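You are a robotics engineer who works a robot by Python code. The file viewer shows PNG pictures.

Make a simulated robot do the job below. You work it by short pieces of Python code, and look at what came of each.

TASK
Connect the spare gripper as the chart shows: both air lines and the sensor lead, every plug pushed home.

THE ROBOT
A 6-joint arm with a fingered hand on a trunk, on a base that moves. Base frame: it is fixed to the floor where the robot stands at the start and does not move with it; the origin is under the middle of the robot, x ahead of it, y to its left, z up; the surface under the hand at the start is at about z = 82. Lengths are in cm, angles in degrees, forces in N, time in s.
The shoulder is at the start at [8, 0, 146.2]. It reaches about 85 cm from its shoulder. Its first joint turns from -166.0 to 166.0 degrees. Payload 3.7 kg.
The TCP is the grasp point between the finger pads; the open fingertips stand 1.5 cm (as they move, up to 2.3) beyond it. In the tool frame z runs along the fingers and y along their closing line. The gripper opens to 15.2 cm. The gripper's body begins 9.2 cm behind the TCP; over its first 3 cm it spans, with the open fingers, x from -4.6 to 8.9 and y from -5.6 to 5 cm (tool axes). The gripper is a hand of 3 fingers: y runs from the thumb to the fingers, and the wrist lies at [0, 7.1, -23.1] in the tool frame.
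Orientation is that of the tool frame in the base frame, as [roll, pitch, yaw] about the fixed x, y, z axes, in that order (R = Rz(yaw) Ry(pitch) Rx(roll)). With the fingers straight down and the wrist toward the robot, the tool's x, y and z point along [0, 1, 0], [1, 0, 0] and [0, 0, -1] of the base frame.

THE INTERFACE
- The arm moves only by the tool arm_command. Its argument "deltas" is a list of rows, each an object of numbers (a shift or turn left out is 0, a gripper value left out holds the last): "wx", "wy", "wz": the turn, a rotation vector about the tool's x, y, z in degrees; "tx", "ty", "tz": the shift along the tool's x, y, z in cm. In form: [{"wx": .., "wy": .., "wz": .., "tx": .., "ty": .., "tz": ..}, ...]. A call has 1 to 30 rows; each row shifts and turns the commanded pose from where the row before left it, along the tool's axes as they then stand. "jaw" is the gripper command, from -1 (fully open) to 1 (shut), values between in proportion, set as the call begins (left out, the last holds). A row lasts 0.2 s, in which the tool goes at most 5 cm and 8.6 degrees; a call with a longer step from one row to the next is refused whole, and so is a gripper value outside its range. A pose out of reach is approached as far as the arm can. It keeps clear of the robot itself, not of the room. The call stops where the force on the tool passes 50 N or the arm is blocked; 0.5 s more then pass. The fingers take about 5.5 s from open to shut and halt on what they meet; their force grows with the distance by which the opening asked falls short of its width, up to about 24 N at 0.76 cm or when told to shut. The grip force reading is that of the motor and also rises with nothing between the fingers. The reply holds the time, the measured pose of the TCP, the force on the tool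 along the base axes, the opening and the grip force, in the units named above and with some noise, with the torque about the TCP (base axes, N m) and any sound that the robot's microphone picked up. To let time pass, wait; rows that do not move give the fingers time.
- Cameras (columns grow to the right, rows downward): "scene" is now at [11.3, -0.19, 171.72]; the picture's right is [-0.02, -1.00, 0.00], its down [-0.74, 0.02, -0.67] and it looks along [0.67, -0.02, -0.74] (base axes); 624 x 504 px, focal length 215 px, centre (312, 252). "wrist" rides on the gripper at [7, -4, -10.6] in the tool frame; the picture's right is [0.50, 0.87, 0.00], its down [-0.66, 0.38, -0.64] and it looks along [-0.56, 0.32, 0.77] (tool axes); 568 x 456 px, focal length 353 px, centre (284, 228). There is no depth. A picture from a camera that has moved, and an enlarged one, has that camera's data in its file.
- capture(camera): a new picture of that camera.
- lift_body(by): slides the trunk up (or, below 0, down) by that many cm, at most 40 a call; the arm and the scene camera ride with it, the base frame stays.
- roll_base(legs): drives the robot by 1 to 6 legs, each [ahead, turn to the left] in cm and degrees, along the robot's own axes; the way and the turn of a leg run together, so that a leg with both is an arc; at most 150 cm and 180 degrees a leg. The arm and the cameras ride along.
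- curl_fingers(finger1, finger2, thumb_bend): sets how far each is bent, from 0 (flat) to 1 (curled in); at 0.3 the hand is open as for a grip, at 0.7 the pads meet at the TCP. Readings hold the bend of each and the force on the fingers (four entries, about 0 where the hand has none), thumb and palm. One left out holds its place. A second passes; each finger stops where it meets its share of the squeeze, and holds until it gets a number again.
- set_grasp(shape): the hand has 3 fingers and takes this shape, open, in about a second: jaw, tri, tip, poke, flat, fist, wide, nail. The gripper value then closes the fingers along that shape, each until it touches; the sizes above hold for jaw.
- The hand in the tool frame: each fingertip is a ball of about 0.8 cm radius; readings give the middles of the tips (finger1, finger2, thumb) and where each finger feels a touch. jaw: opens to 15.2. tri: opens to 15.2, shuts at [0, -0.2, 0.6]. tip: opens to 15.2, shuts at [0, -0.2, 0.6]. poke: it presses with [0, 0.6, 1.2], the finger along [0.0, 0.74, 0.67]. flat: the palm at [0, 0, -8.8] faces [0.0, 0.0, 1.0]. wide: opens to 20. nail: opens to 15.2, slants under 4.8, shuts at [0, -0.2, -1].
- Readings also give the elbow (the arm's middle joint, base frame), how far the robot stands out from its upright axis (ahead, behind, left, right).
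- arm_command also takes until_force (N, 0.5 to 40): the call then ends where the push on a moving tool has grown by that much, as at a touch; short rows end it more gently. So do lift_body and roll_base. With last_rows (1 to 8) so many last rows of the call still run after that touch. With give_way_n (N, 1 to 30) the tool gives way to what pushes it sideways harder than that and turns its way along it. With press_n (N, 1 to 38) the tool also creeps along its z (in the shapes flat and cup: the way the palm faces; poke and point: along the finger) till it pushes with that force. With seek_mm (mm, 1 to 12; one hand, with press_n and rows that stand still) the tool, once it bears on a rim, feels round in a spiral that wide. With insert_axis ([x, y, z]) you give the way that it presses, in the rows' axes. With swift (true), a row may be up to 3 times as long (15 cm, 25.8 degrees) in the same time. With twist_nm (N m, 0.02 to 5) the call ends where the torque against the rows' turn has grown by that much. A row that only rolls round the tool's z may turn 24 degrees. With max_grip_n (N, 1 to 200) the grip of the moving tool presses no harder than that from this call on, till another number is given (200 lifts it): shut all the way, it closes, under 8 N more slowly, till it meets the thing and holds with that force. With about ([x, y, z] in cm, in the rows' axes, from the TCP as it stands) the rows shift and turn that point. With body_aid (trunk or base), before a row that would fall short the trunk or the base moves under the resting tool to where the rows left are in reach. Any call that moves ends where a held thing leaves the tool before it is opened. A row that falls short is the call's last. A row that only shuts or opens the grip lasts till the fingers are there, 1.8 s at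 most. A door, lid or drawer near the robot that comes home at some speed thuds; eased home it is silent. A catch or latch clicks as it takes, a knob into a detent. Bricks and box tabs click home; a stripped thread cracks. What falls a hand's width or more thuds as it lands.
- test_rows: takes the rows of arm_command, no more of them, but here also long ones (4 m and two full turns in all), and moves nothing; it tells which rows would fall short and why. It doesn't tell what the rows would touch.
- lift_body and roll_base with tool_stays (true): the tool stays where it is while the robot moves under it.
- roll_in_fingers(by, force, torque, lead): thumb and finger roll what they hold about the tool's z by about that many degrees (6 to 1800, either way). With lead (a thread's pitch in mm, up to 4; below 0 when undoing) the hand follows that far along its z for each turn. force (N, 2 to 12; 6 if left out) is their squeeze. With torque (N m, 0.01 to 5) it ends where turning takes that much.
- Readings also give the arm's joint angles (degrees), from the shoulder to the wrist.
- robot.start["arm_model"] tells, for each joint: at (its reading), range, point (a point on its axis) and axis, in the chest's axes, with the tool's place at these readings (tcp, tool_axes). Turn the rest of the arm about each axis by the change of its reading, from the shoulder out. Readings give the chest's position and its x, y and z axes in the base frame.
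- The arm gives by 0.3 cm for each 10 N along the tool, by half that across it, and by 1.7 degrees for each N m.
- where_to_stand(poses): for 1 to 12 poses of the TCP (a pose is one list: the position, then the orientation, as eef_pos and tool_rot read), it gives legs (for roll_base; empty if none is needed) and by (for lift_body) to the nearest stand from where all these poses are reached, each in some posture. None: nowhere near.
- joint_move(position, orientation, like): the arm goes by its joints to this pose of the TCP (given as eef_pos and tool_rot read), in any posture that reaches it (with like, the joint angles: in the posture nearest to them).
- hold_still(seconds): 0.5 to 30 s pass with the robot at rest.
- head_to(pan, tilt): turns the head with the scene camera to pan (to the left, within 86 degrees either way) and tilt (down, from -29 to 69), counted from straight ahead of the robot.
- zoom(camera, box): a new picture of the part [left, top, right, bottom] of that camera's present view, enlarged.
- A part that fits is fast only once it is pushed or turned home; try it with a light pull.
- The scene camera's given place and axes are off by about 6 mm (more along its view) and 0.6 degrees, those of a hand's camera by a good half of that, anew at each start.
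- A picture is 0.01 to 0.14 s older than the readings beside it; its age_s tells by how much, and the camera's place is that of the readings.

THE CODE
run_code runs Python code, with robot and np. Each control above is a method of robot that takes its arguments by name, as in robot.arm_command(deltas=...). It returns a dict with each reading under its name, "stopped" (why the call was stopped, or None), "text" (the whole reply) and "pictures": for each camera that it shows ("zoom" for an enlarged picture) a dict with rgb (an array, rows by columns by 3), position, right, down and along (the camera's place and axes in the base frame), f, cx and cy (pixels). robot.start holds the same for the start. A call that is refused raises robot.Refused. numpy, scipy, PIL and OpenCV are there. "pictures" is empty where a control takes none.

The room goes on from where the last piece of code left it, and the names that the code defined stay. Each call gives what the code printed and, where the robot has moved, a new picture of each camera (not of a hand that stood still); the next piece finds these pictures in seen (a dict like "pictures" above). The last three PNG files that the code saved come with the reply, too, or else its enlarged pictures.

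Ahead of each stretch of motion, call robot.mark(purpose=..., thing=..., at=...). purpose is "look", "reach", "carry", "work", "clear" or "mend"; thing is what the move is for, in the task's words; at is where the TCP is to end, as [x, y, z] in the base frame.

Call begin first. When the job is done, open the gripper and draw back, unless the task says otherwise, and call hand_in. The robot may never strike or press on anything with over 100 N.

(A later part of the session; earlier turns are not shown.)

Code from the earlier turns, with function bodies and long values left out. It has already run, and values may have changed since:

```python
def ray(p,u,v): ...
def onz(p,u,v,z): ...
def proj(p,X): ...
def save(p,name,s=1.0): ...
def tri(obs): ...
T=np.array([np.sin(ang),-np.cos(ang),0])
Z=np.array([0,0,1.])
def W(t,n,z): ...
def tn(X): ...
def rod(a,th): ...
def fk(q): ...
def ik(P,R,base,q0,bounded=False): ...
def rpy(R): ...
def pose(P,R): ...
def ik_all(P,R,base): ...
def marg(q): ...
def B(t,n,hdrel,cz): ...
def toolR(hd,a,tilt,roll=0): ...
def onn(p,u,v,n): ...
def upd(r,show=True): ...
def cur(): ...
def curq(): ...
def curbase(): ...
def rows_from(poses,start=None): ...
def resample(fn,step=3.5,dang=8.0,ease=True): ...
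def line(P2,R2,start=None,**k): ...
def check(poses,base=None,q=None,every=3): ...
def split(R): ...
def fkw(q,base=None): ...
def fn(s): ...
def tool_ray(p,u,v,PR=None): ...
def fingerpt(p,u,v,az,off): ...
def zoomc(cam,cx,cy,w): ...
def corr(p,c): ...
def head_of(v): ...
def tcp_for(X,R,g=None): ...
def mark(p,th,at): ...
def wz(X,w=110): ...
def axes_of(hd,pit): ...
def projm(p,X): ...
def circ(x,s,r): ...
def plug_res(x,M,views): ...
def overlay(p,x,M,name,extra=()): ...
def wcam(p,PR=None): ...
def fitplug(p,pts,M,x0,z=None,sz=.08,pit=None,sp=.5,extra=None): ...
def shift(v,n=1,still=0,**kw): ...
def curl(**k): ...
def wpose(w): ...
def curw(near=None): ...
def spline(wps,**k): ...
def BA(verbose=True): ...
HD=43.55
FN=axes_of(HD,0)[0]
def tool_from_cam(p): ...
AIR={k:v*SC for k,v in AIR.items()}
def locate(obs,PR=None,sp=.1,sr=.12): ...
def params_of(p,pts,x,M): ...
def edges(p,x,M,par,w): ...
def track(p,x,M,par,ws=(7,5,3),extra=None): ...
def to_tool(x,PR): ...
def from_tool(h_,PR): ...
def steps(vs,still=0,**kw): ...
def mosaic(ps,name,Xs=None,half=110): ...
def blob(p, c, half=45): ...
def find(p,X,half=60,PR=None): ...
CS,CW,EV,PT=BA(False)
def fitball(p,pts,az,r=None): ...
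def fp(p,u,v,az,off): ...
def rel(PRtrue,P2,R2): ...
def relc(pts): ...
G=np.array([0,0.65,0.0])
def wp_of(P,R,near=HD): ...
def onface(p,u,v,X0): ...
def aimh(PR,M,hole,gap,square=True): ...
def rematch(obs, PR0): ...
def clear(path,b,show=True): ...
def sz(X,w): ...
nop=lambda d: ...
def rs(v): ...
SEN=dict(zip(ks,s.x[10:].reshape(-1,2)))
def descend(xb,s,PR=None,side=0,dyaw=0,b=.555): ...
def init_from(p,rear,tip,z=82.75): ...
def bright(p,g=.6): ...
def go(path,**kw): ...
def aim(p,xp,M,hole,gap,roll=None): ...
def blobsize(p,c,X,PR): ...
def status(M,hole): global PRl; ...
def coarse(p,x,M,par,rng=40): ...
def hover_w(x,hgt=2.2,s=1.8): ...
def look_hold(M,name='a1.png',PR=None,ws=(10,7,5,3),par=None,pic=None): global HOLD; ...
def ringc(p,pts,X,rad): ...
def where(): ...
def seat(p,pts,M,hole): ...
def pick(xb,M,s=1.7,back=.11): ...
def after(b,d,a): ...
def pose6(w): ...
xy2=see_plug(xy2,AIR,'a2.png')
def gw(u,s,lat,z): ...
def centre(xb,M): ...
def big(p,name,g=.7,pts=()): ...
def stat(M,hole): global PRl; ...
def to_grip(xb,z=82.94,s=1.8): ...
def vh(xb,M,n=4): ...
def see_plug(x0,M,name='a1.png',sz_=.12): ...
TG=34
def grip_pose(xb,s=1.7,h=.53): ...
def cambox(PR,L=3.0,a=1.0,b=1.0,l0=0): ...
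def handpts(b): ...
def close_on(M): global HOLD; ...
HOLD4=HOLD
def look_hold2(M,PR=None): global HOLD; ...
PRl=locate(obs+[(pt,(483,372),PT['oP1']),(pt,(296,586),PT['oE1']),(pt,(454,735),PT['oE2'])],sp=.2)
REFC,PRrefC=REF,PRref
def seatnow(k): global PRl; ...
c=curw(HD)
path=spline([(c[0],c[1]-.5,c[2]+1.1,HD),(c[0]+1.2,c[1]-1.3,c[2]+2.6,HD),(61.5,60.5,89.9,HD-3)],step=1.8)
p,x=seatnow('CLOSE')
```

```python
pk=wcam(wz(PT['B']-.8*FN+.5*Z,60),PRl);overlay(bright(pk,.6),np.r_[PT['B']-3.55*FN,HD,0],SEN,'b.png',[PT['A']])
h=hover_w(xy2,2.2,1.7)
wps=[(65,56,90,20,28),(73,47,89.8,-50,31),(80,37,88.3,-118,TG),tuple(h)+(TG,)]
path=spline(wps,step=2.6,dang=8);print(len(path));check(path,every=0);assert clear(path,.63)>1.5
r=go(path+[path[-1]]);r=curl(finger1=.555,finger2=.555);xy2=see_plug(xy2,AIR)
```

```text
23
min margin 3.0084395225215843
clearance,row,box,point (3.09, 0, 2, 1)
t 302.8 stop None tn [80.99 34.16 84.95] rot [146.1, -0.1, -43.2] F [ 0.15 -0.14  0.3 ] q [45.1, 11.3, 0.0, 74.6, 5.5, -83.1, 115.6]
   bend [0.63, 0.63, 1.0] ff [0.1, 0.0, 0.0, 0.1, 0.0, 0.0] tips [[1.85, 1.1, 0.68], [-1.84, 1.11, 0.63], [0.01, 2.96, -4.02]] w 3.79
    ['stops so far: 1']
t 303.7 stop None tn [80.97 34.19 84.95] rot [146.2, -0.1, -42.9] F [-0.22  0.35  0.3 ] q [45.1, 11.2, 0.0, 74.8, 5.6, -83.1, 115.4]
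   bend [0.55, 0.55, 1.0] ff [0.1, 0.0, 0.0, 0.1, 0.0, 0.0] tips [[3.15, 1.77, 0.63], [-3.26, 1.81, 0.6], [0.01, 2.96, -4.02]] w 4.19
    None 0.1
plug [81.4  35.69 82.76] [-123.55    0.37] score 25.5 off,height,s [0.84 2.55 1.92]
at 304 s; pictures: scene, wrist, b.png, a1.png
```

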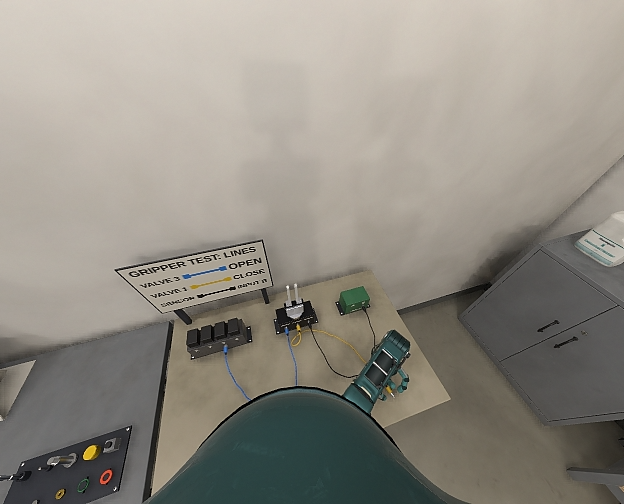

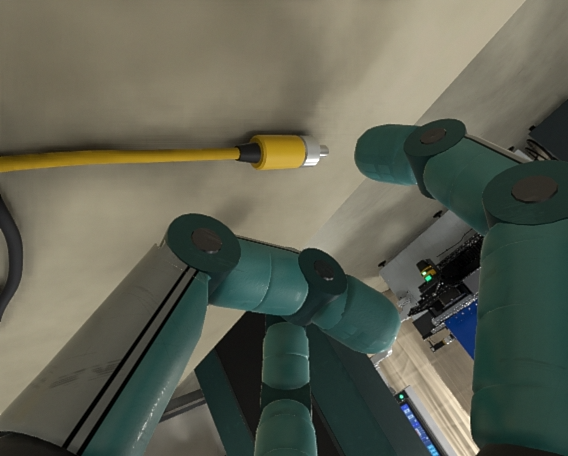

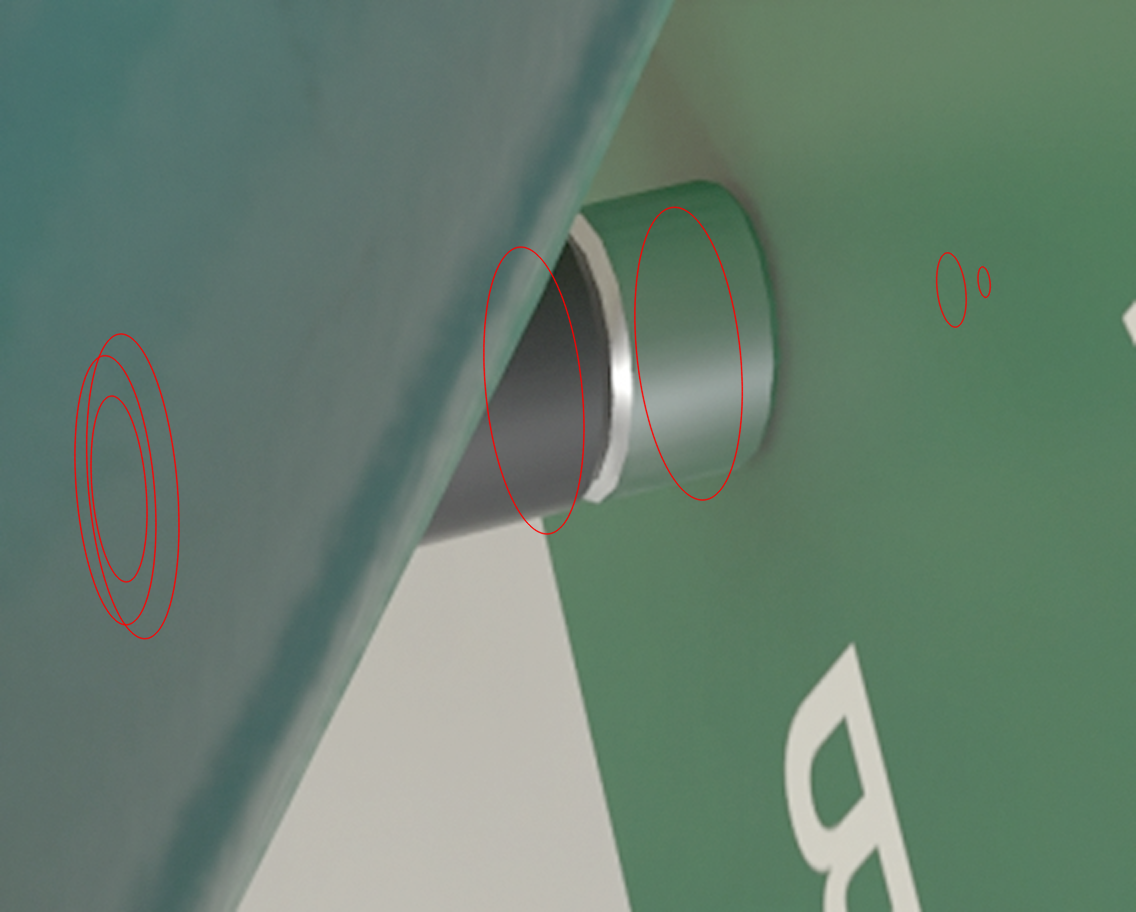

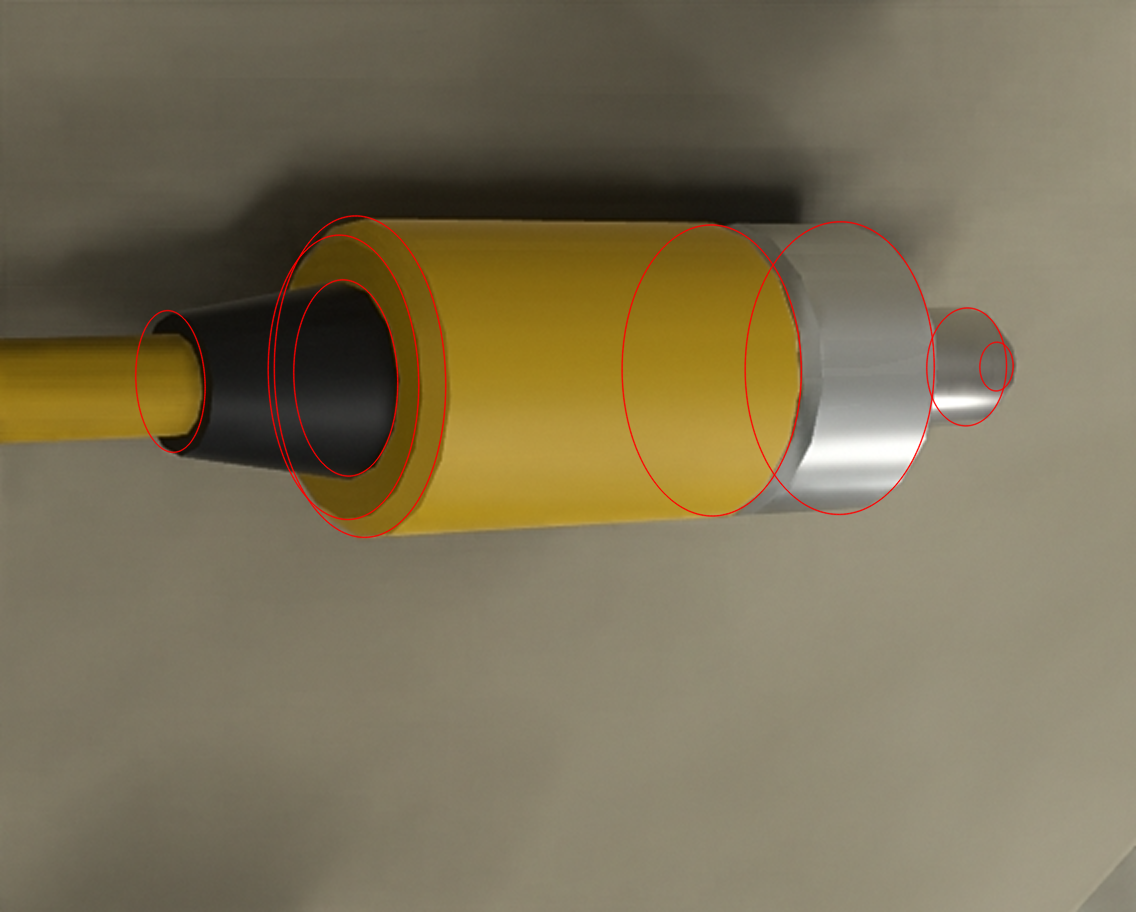

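```python
ps=zoomc('scene',315,350,130);save(ps,'c.png')
Pg,Rg=grip_pose(xy2,1.7,.55);g=tn(Pg+Rg@G)
path=spline([(g[0],g[1],g[2]+.8,xy2[3],TG),(g[0],g[1],g[2],xy2[3],TG)],step=.5,dang=5)
r=go(path+[path[-1]]*2,until_force=3);xy2=see_plug(xy2,AIR,sz_=1);print(tn(fkw(curq())[0]),curw(-120))
```

```text
t 305.6 stop None tn [81.85 34.55 82.88] rot [146.2, -0.2, -33.6] F [ 0.31 -0.98  1.3 ] q [44.5, 11.9, 0.0, 69.1, 6.0, -79.1, 106.3]
   bend [0.55, 0.55, 1.0] ff [0.0, 0.0, 0.1, 0.0, 0.0, 0.0] tips [[3.15, 1.77, 0.63], [-3.26, 1.81, 0.6], [0.01, 2.96, -4.02]] w 4.19
    ['mean force: [-0.19, 0.23, 0.01]', 'stops so far: 1']
plug [81.4  35.54 82.66] [-123.02    0.43] score 27.7 off,height,s [-0.2   0.58  1.61]
[81.73 34.59 82.95] [  81.97   34.02   83.24 -123.6    33.8     0.2     0.  ]
at 306 s; pictures: scene, wrist, c.png, a1.png
```

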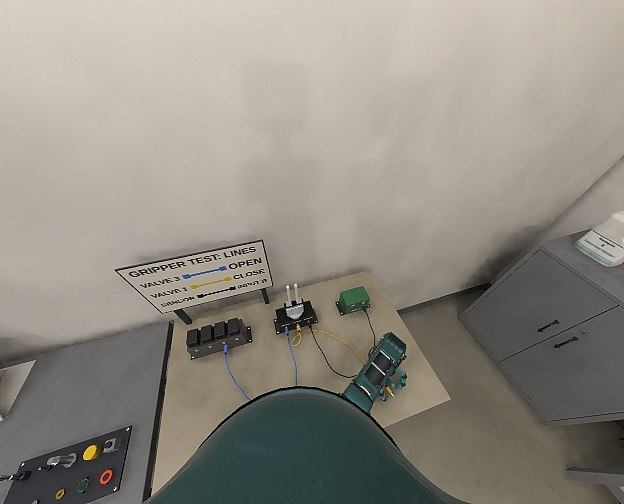

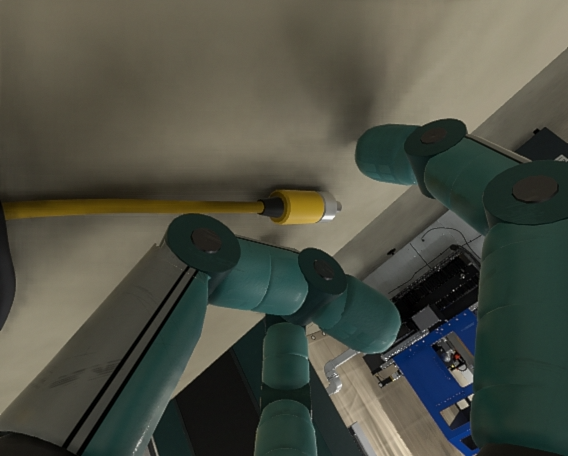

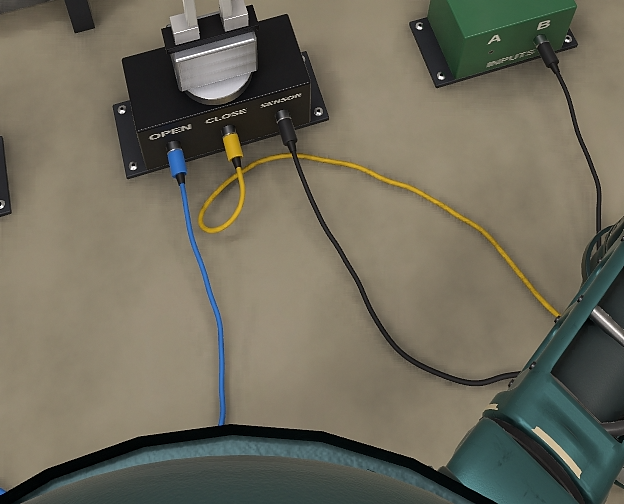

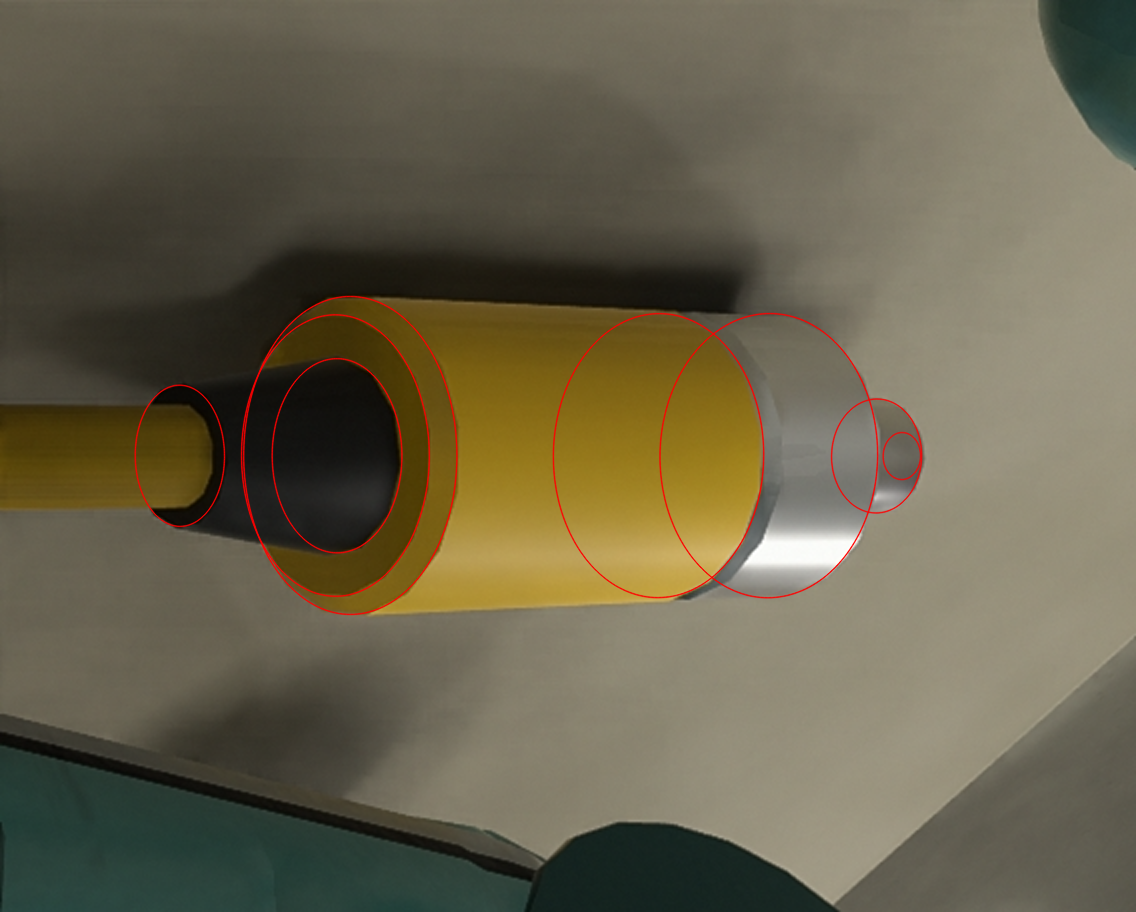

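```python
P,R=cur();r=steps([-.17*R[:,0]-.02*Z],still=1);xy2=see_plug(xy2,AIR,sz_=1)
P,R=cur();o,f=to_tool(xy2,(P,R));assert abs((o+2*f)[0])<.12 and .5<(P+R@G)[2]-xy2[2]<.64
p,x=close_on(AIR)
```

```text
t 306.2 stop None tn [81.5  34.71 82.92] rot [146.2, -0.2, -33.6] F [0.13 0.57 0.6 ] q [44.3, 11.6, 0.0, 69.5, 5.9, -79.2, 106.5]
   bend [0.55, 0.55, 0.99] ff [0.0, 0.0, 0.0, 0.1, 0.1, 0.0] tips [[3.15, 1.77, 0.63], [-3.26, 1.81, 0.6], [0.04, 3.05, -3.99]] w 4.19
    ['stops so far: 1'] 
plug [81.25 35.64 82.7 ] [-123.02    0.42] score 27.8 off,height,s [-0.02  0.58  1.51]
t 307.1 stop None tn [81.52 34.71 82.91] rot [146.2, -0.2, -33.6] F [-0.28 -0.15 -0.4 ] q [44.3, 11.6, 0.0, 69.5, 6.0, -79.1, 106.5]
   bend [0.7, 0.7, 1.0] ff [10.5, 10.3, 0.0, 0.2, 0.1, 0.0] tips [[1.13, 0.69, 0.01], [-1.23, 0.67, 0.05], [0.02, 2.88, -4.06]] w 3.26
    [[0.64, 0.91, 0.74], [-0.62, 0.78, 0.71], None] 10.5
score 10.6
plug rear [81.28 35.78 82.69] hd,pitch [-123.89   -0.26] n 36 cost 3.2 tip [82.25 31.42 82.66]
hold [ 0.   -1.04 -0.43] [-0.005, 0.828, 0.56]
  s,lat,up [2.27 0.65 0.13]
  s,lat,up [ 2.15 -0.61  0.08]
  s,lat,up [1.67 1.13 0.61]
  s,lat,up [ 1.69 -1.23  0.56]
at 307 s; pictures: scene, wrist, a1.png
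```

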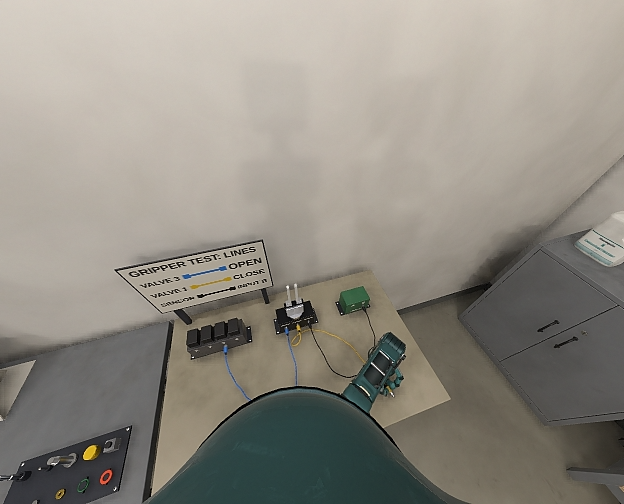

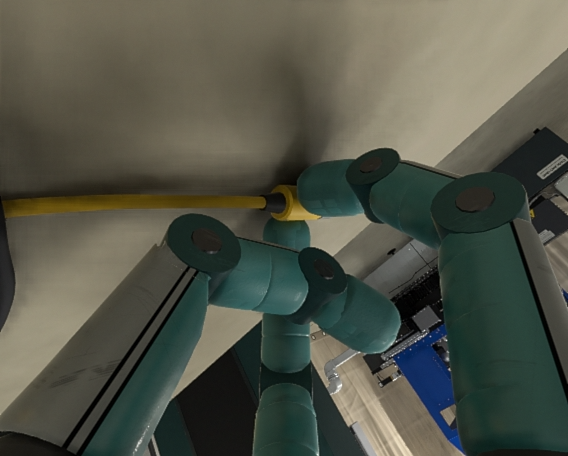

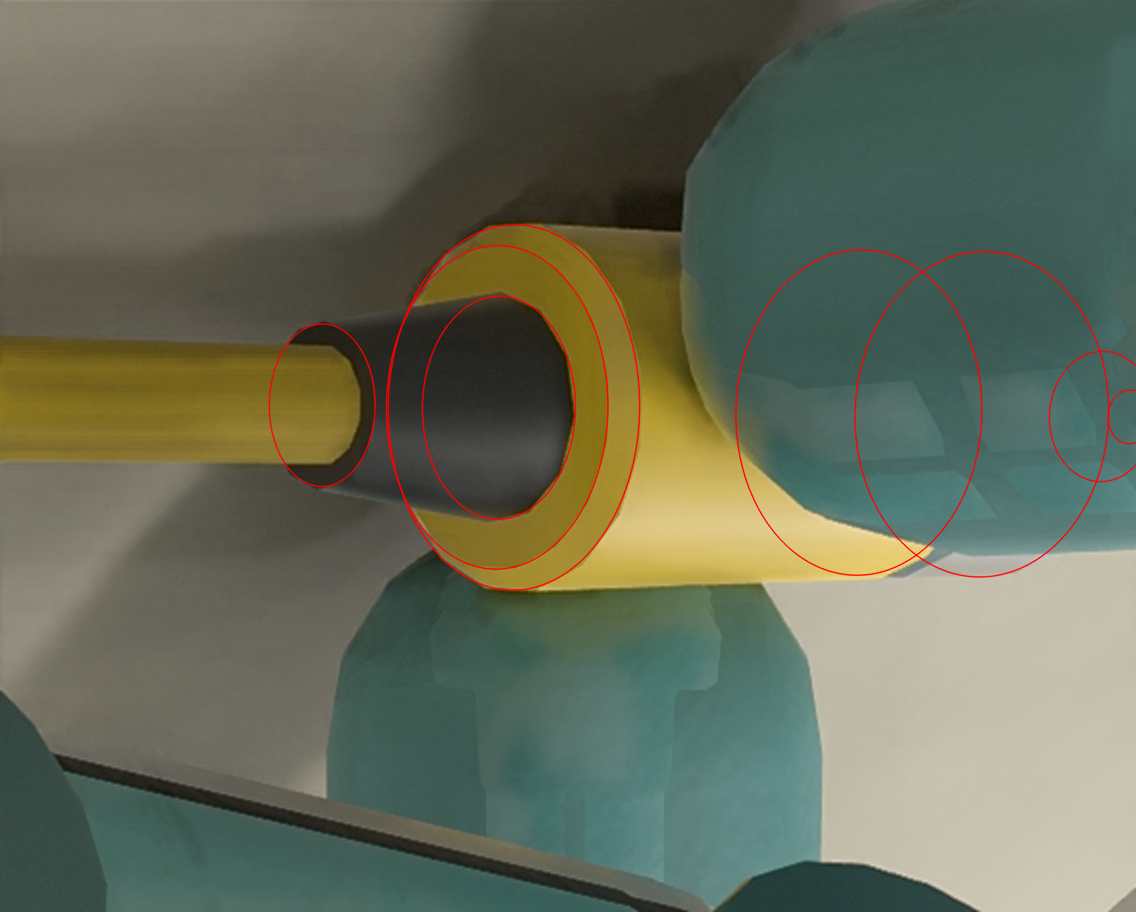

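```python
r=steps([-.12*Z]*4+[-.08*Z]*3,still=2,until_force=17);p,x=look_hold2(AIR);relc(r.get('touch',[]));relc(r['fingertips'][:2])
c=curw(-123)
wps=[(c[0],c[1],c[2]+1.5,c[3],TG),(77,33.5,86.3,-117,33),(66,36,87,-100,32),(57,43,89.5,-62,31),(50,49,91,0,30),(43,51,90.5,40,29)]
path=spline(wps,step=2.2,dang=8);print(len(path));check(path,every=3);clear(path,.7)
```

```text
t 309.4 stop None tn [81.73 34.61 82.6 ] rot [146.0, -0.2, -33.8] F [-0.34 -0.36 13.7 ] q [44.2, 12.1, 0.0, 68.2, 5.7, -78.3, 106.5]
   bend [0.7, 0.7, 1.0] ff [13.6, 16.7, 0.1, 0.0, 0.0, 0.1] tips [[1.13, 0.69, 0.01], [-1.23, 0.67, 0.05], [0.02, 3.02, -4.07]] w 3.24
    ['mean force: [-0.64, -0.44, 13.52]', 'touch: [[0.66, 0.87, 0.6], [-0.83, 0.63, 0.74], -]', 'stops so far: 1'] [-0.12 -0.77 13.52]
score 11.5
plug rear [81.44 35.68 82.56] hd,pitch [-123.58    0.46] n 37 cost 3.7 tip [82.45 31.32 82.59]
hold [-0.04 -0.94 -0.59] [0.004, 0.834, 0.552]
  s,lat,up [2.17 0.69 0.01]
  s,lat,up [ 2.04 -0.8  -0.24]
  s,lat,up [1.7  1.16 0.41]
  s,lat,up [ 1.69 -1.2   0.36]
28
0 [81.73 34.61 83.69] [ 44.  12.  70.   6. -81. 107.] 0.0
3 [76.21 34.02 86.01] [ 40.   0.  91.   7. -89. 104.] 0.0
6 [69.81 35.12 86.38] [ 30.  -8. 101.   7. -90. 106.] 0.0
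9 [63.75 37.36 86.98] [ 14. -14. 107.   8. -90. 109.] 0.0
12 [58.76 41.25 88.5 ] [ -3. -15. 111.   8. -94. 107.] 0.0
15 [54.91 44.44 89.59] [-15. -14. 113.   9. -98.  96.] 0.0
18 [52.51 46.65 90.29] [ -20.  -14.  114.    9. -103.   78.] 0.0
21 [50.05 48.39 90.67] [ -24.  -14.  115.    9. -107.   57.] 0.0
24 [46.55 49.67 90.57] [ -28.  -13.  114.    6. -110.   37.] 0.0
27 [42.97 50.43 90.18] [ -32.  -11.  112.    4. -111.   21.] 0.0
min margin 3.657877351334278
clearance,row,box,point (11.15, 13, 2, 39)
at 309 s; pictures: scene, wrist, a1.png
```

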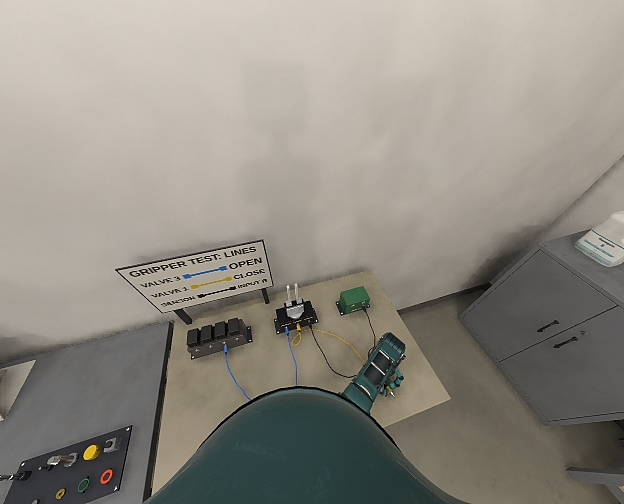

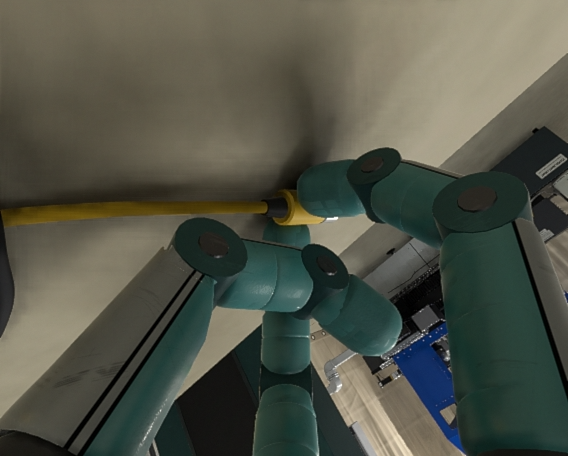

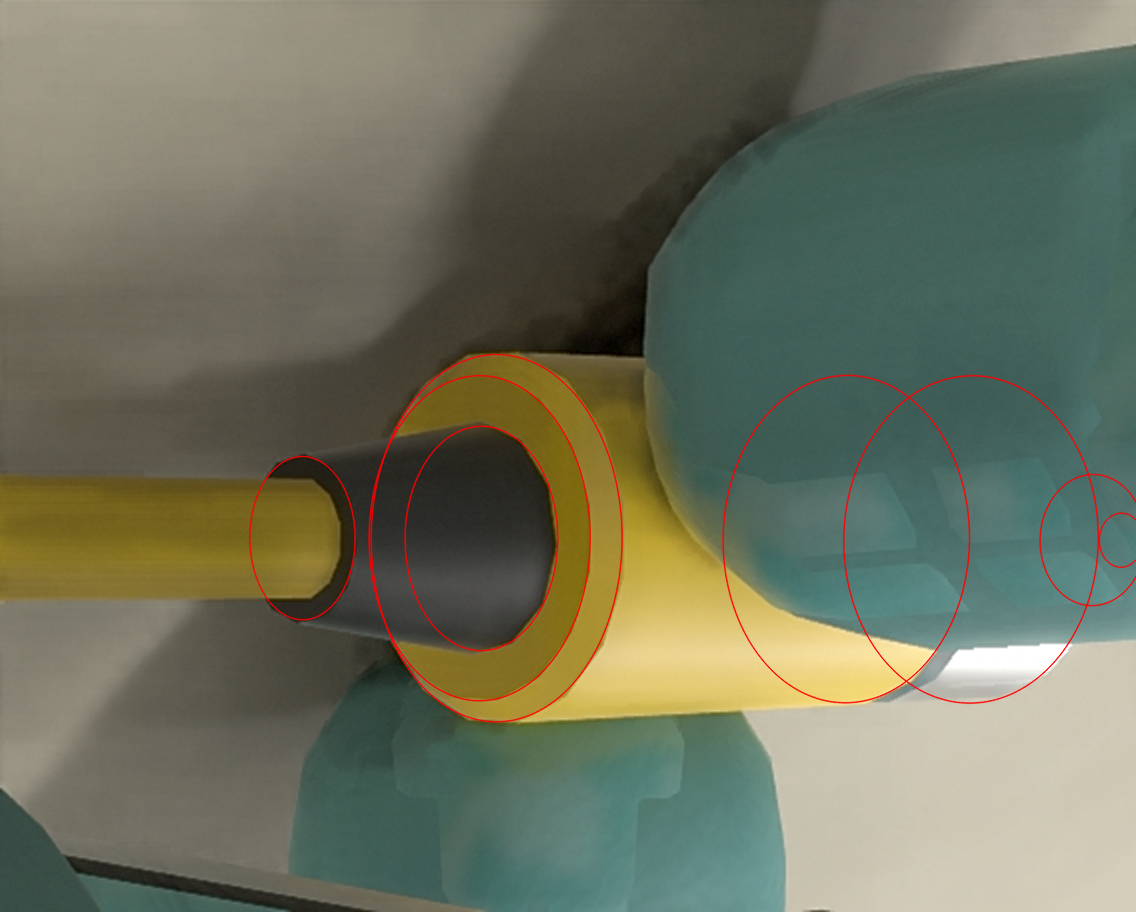

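```python
mark('carry','second yellow air line plug to VALVE 1',W(18.2,60.5,86.7))
r=go(path[:14]);save(zoomc('scene',325,350,130),'c.png')
```

```text
t 312.7 stop None tn [57.14 42.21 88.82] rot [149.4, 0.1, 23.5] F [-0.2  -0.36 -0.6 ] q [-8.6, -14.9, 0.0, 112.3, 9.1, -95.3, 104.3]
   bend [0.71, 0.7, 1.0] ff [9.8, 11.1, 0.0, 0.0, 0.1, 0.0] tips [[0.99, 0.63, -0.1], [-1.23, 0.67, 0.05], [0.02, 3.02, -4.07]] w 3.21
    ['touch: [[0.5, 0.65, 0.35], [-0.61, 0.69, 0.47], -]', 'stops so far: 1']
at 313 s; pictures: scene, wrist, c.png
```

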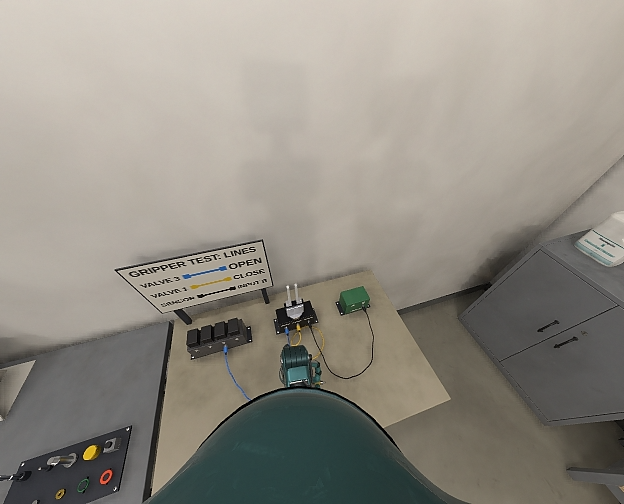

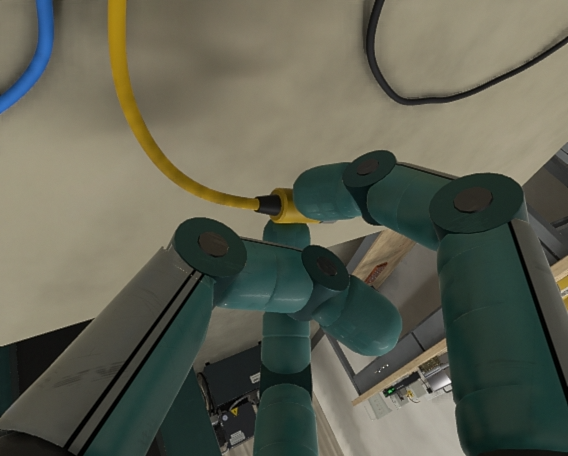

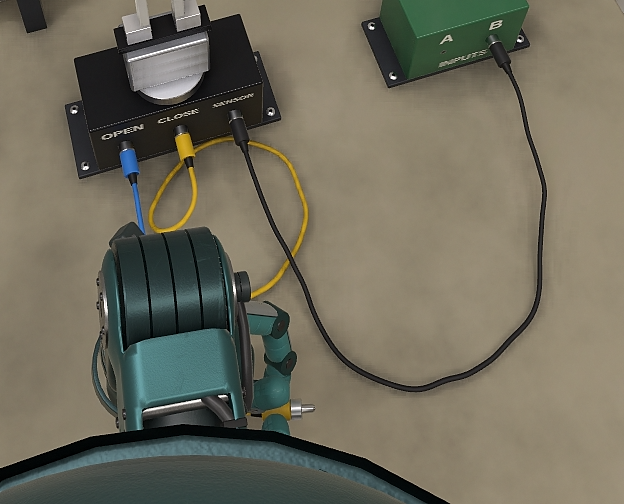

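```python
wps=[(49,48.5,90.8,-5,31),(40,51,90.3,38,29),(34,53,89.5,HD,28)]
path=spline(wps,step=2.2,dang=8);print(len(path));check(path,every=0);clear(path,.7)
r=go(path);save(zoomc('scene',275,350,150),'c.png')
```

```text
18
min margin 4.524056953236737
clearance,row,box,point (10.24, 17, 0, 1)
t 316.9 stop None tn [33.99 52.48 89.02] rot [151.9, -0.1, 133.7] F [ 1.34 -0.04 -0.3 ] q [-47.3, -1.6, 0.0, 100.7, 6.7, -109.2, 33.4]
   bend [0.71, 0.7, 1.0] ff [11.7, 11.7, 0.1, 0.0, 0.0, 0.0] tips [[1.13, 0.61, -0.08], [-1.23, 0.67, 0.05], [0.02, 3.02, -4.07]] w 3.27
    ['touch: [[0.52, 0.77, 0.56], [-0.64, 0.81, 0.58], -]', 'stops so far: 1']
at 317 s; pictures: scene, wrist, c.png
```

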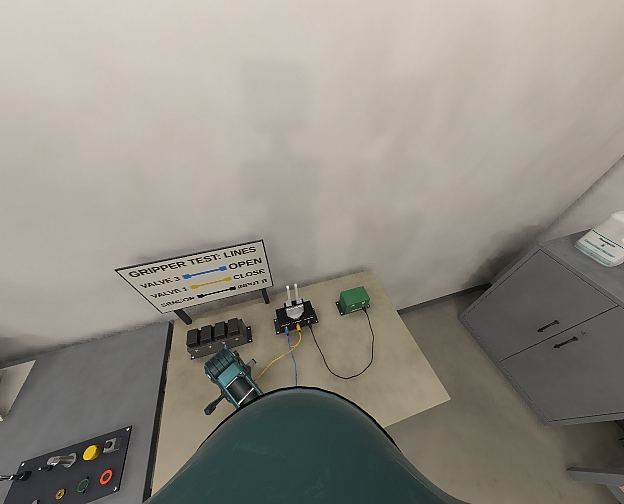

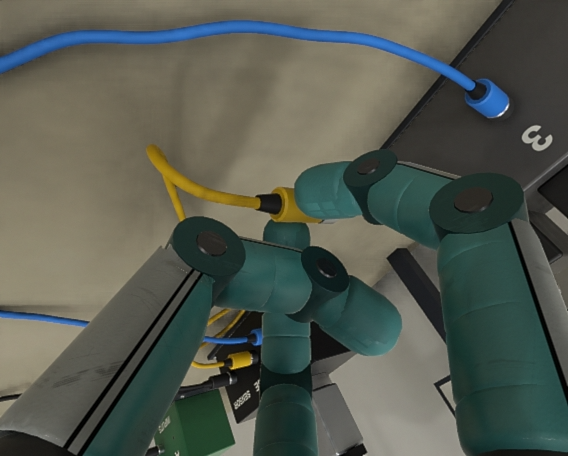

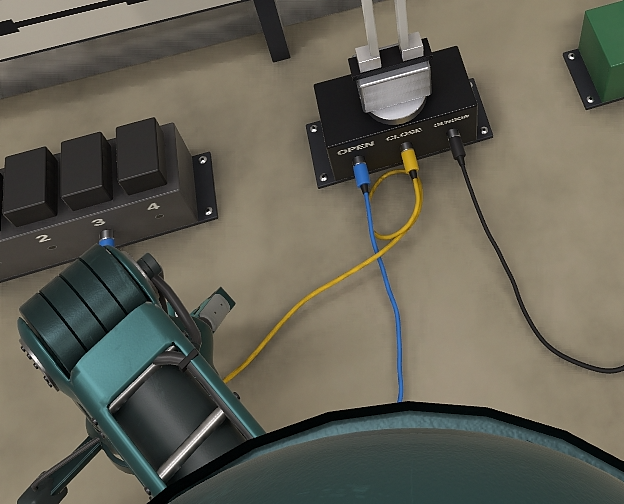

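```python
save(zoomc('scene',295,338,52),'c.png',2)
pk=wcam(wz(PT['V3']-1.0*FN+.9*Z,125));overlay(bright(pk,.7),np.r_[PT['V3']-3.55*FN,HD,0],AIR,'b.png',[W(27.32,64.58,88.74),W(27.65,64.58,89.13),W(27.33,64.58,89.34)])
HOLD=HOLD4;p,x=look_hold2(AIR);relc(r.get('touch',[]));relc(r['fingertips'][:2])
```

```text
score 9.5
plug rear [34.17 51.34 88.72] hd,pitch [47.84  3.38] n 33 cost 5.8 tip [33.83 55.79 88.98]
hold [-0.17 -1.15 -0.27] [0.072, 0.906, 0.417]
  s,lat,up [2.14 0.54 0.05]
  s,lat,up [ 2.1  -0.62  0.04]
  s,lat,up [1.77 1.18 0.56]
  s,lat,up [ 1.71 -1.18  0.47]
at 317 s; pictures: c.png, b.png, a1.png
```

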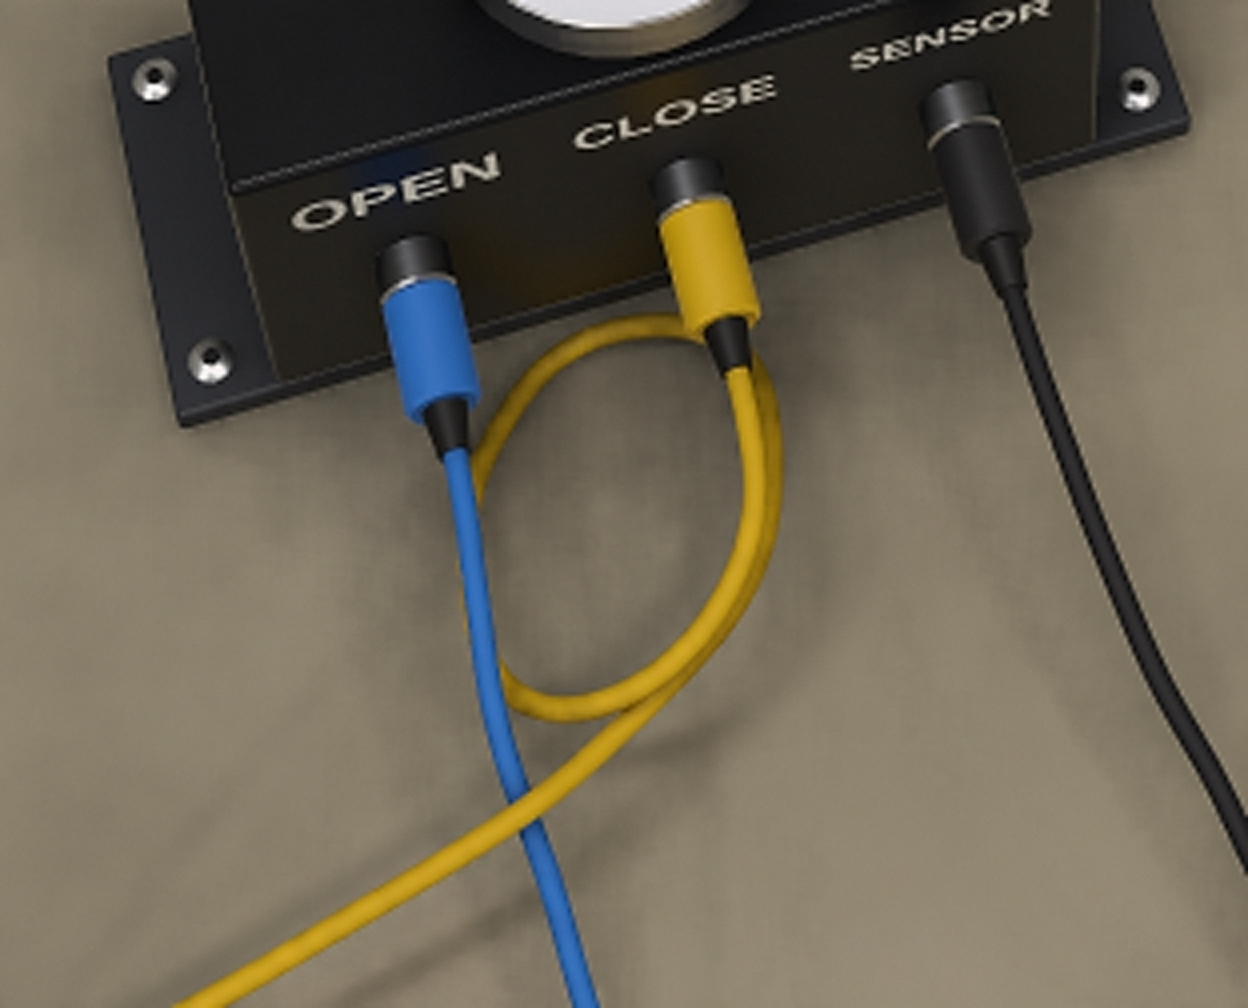

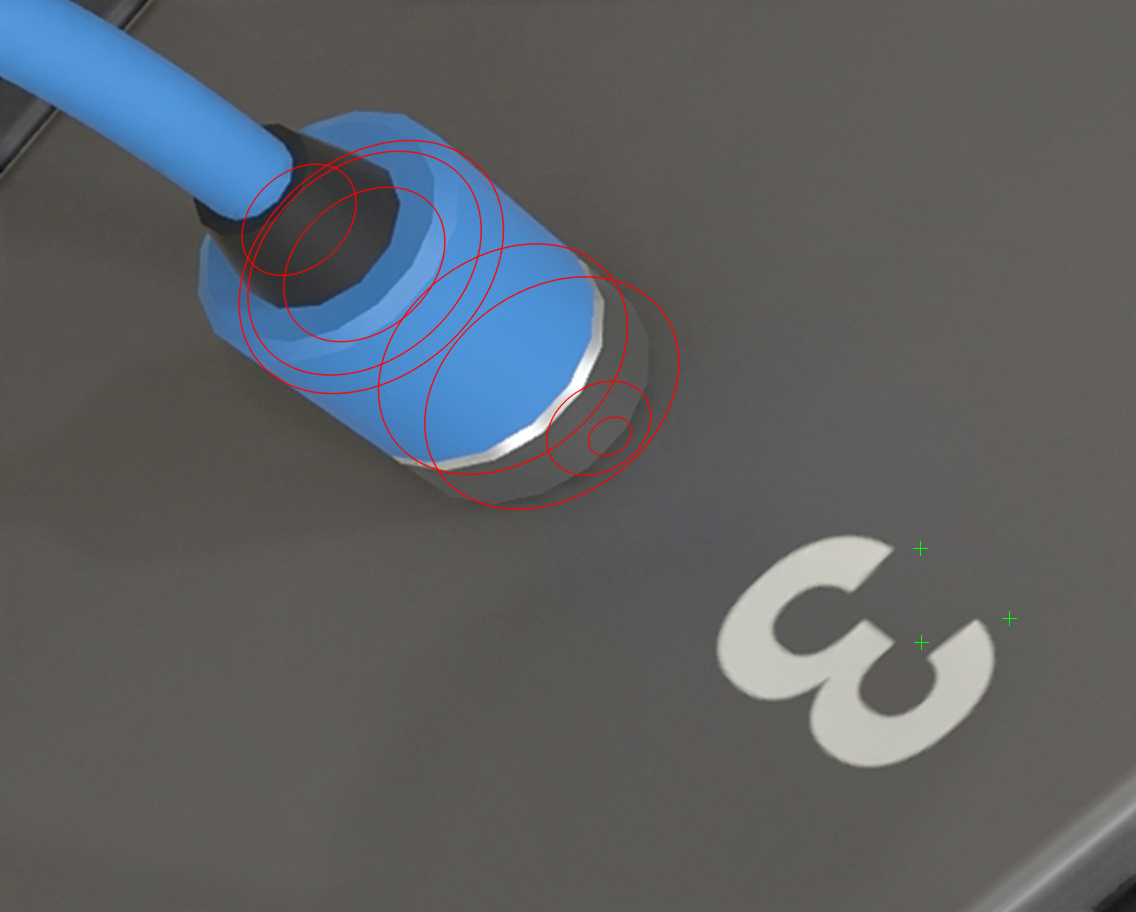

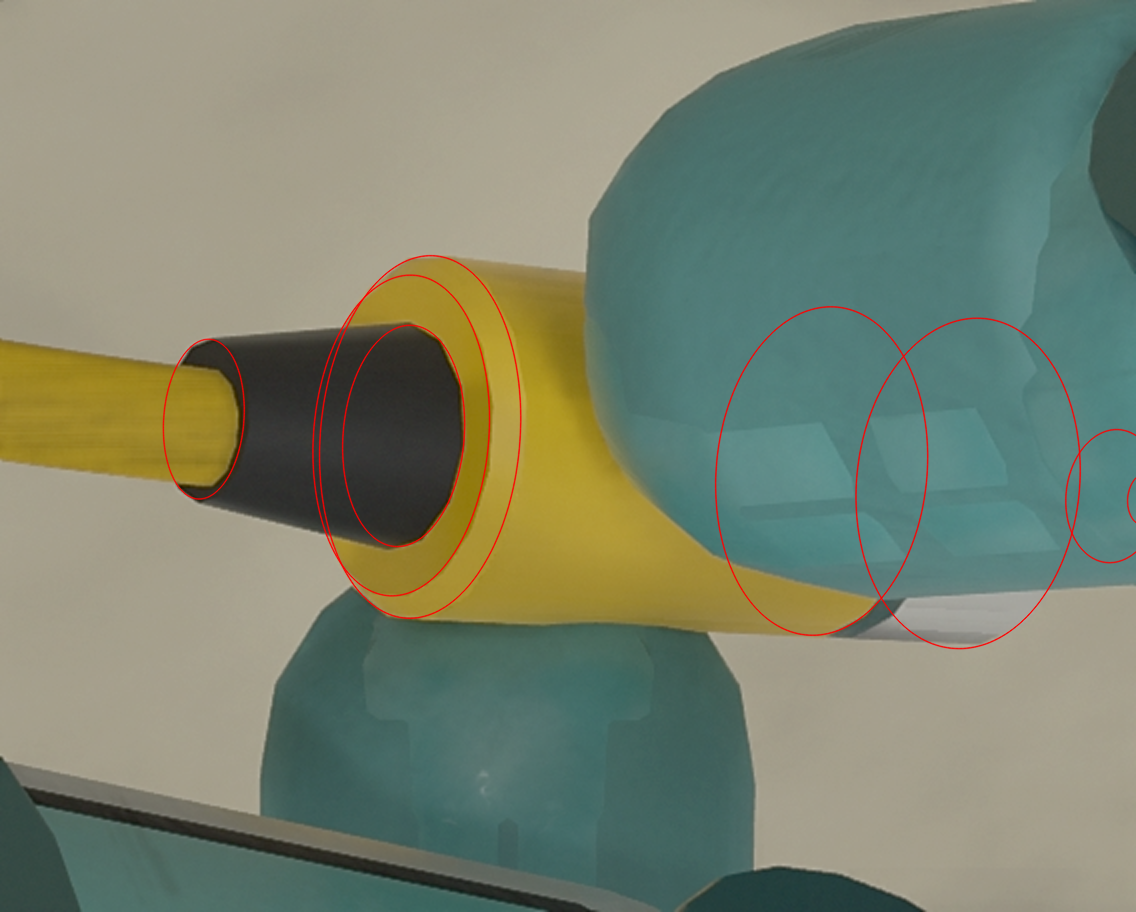

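```python
P2,R2=aim(p,x,AIR,PT['V1']-.55*T-.55*Z,1.9);e=wp_of(P2,R2);print(np.round(e,2))
e=(e[0],e[1],e[2],HD-2,26,0,0)
wps=[(27.5,53.5,89.3,HD,27),(21,55.5,88,HD-1,26.5),(e[0]+.2,e[1]-1.5,e[2]+.2)+e[3:],e]
path=spline(wps,step=1.2,dang=8);print(len(path));check(path,every=0);clear(path,.7)
r=go(path[:10],until_force=3);save(zoomc('scene',270,345,120),'c.png')
```

```text
tip-hole [16.17 -8.78  2.91] angles 4.288580271096627 3.3752478935000347
[17.62 59.96 86.58 39.41 24.73 -0.14  0.  ]
18
min margin 6.1151565854038665
clearance,row,box,point (3.12, 17, 0, 1)
t 321.6 stop None tn [23.1  53.99 88.36] rot [153.5, 0.3, 133.1] F [ 0.78  0.09 -0.2 ] q [-60.0, 13.0, 0.0, 80.9, 9.5, -103.6, 46.6]
   bend [0.7, 0.7, 1.0] ff [11.8, 11.7, 0.1, 0.0, 0.1, 0.1] tips [[1.18, 0.68, -0.04], [-1.23, 0.67, 0.05], [0.02, 3.02, -4.07]] w 3.28
    ['touch: [[0.54, 0.96, 0.81], [-0.77, 0.86, 0.67], -]', 'stops so far: 1']
at 322 s; pictures: scene, wrist, c.png
```

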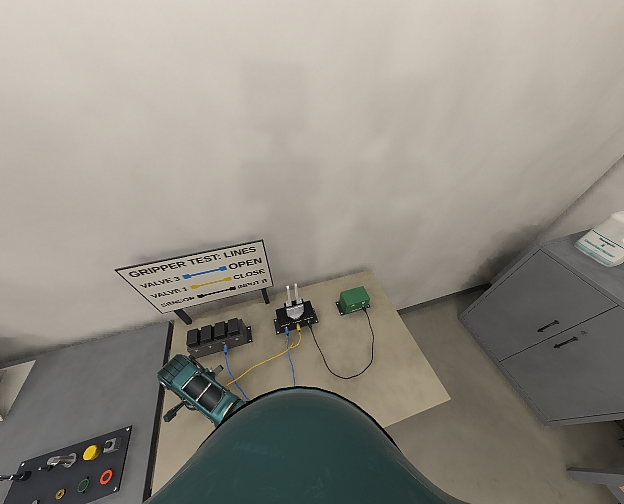

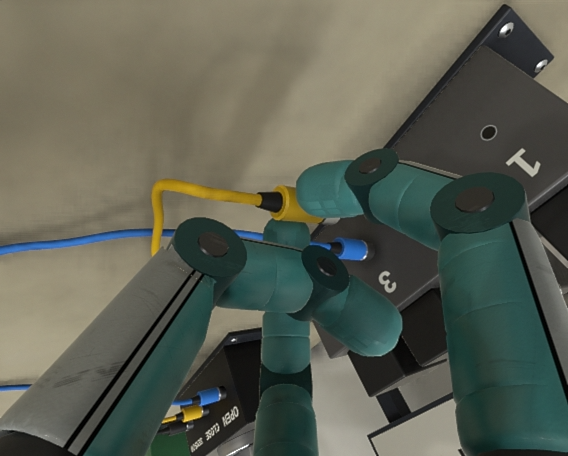

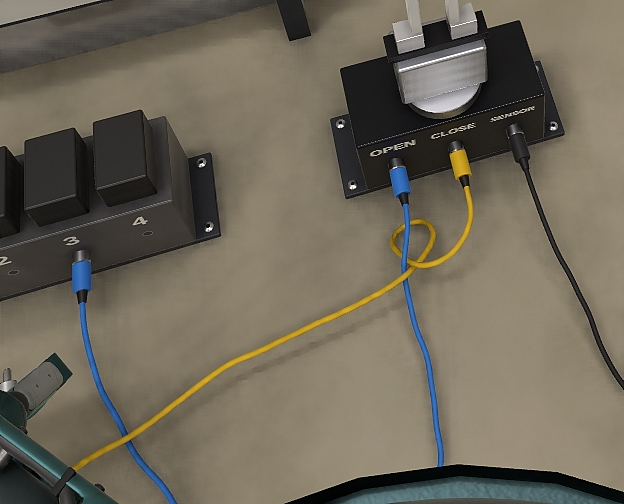

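```python
save(zoomc('scene',291,343,36),'c.png',2)
pk=wcam(wz(PT['V3']-1.0*FN+.9*Z,100));overlay(bright(pk,.7),np.r_[PT['V3']-3.55*FN,HD,0],AIR,'b.png',[W(27.32,64.58,88.74),W(27.65,64.58,89.13),W(27.33,64.58,89.34)])
J1=zoomc('wrist',505,147,100);J2=zoomc('wrist',515,55,100);PRJ=cur();print(find(J1,PT['V1'],70))
p,x=look_hold2(AIR);relc(r.get('touch',[]));relc(r['fingertips'][:2])
```

```text
[387.76 285.51]
score 10.1
plug rear [23.18 52.86 88.04] hd,pitch [45.49  3.13] n 34 cost 5.7 tip [23.03 57.32 88.28]
hold [-0.09 -1.16 -0.22] [0.041, 0.917, 0.396]
  s,lat,up [ 2.37  0.53 -0.1 ]
  s,lat,up [ 2.17 -0.77 -0.01]
  s,lat,up [1.81 1.2  0.57]
  s,lat,up [ 1.73 -1.21  0.48]
at 326 s; pictures: c.png, b.png, a1.png
```

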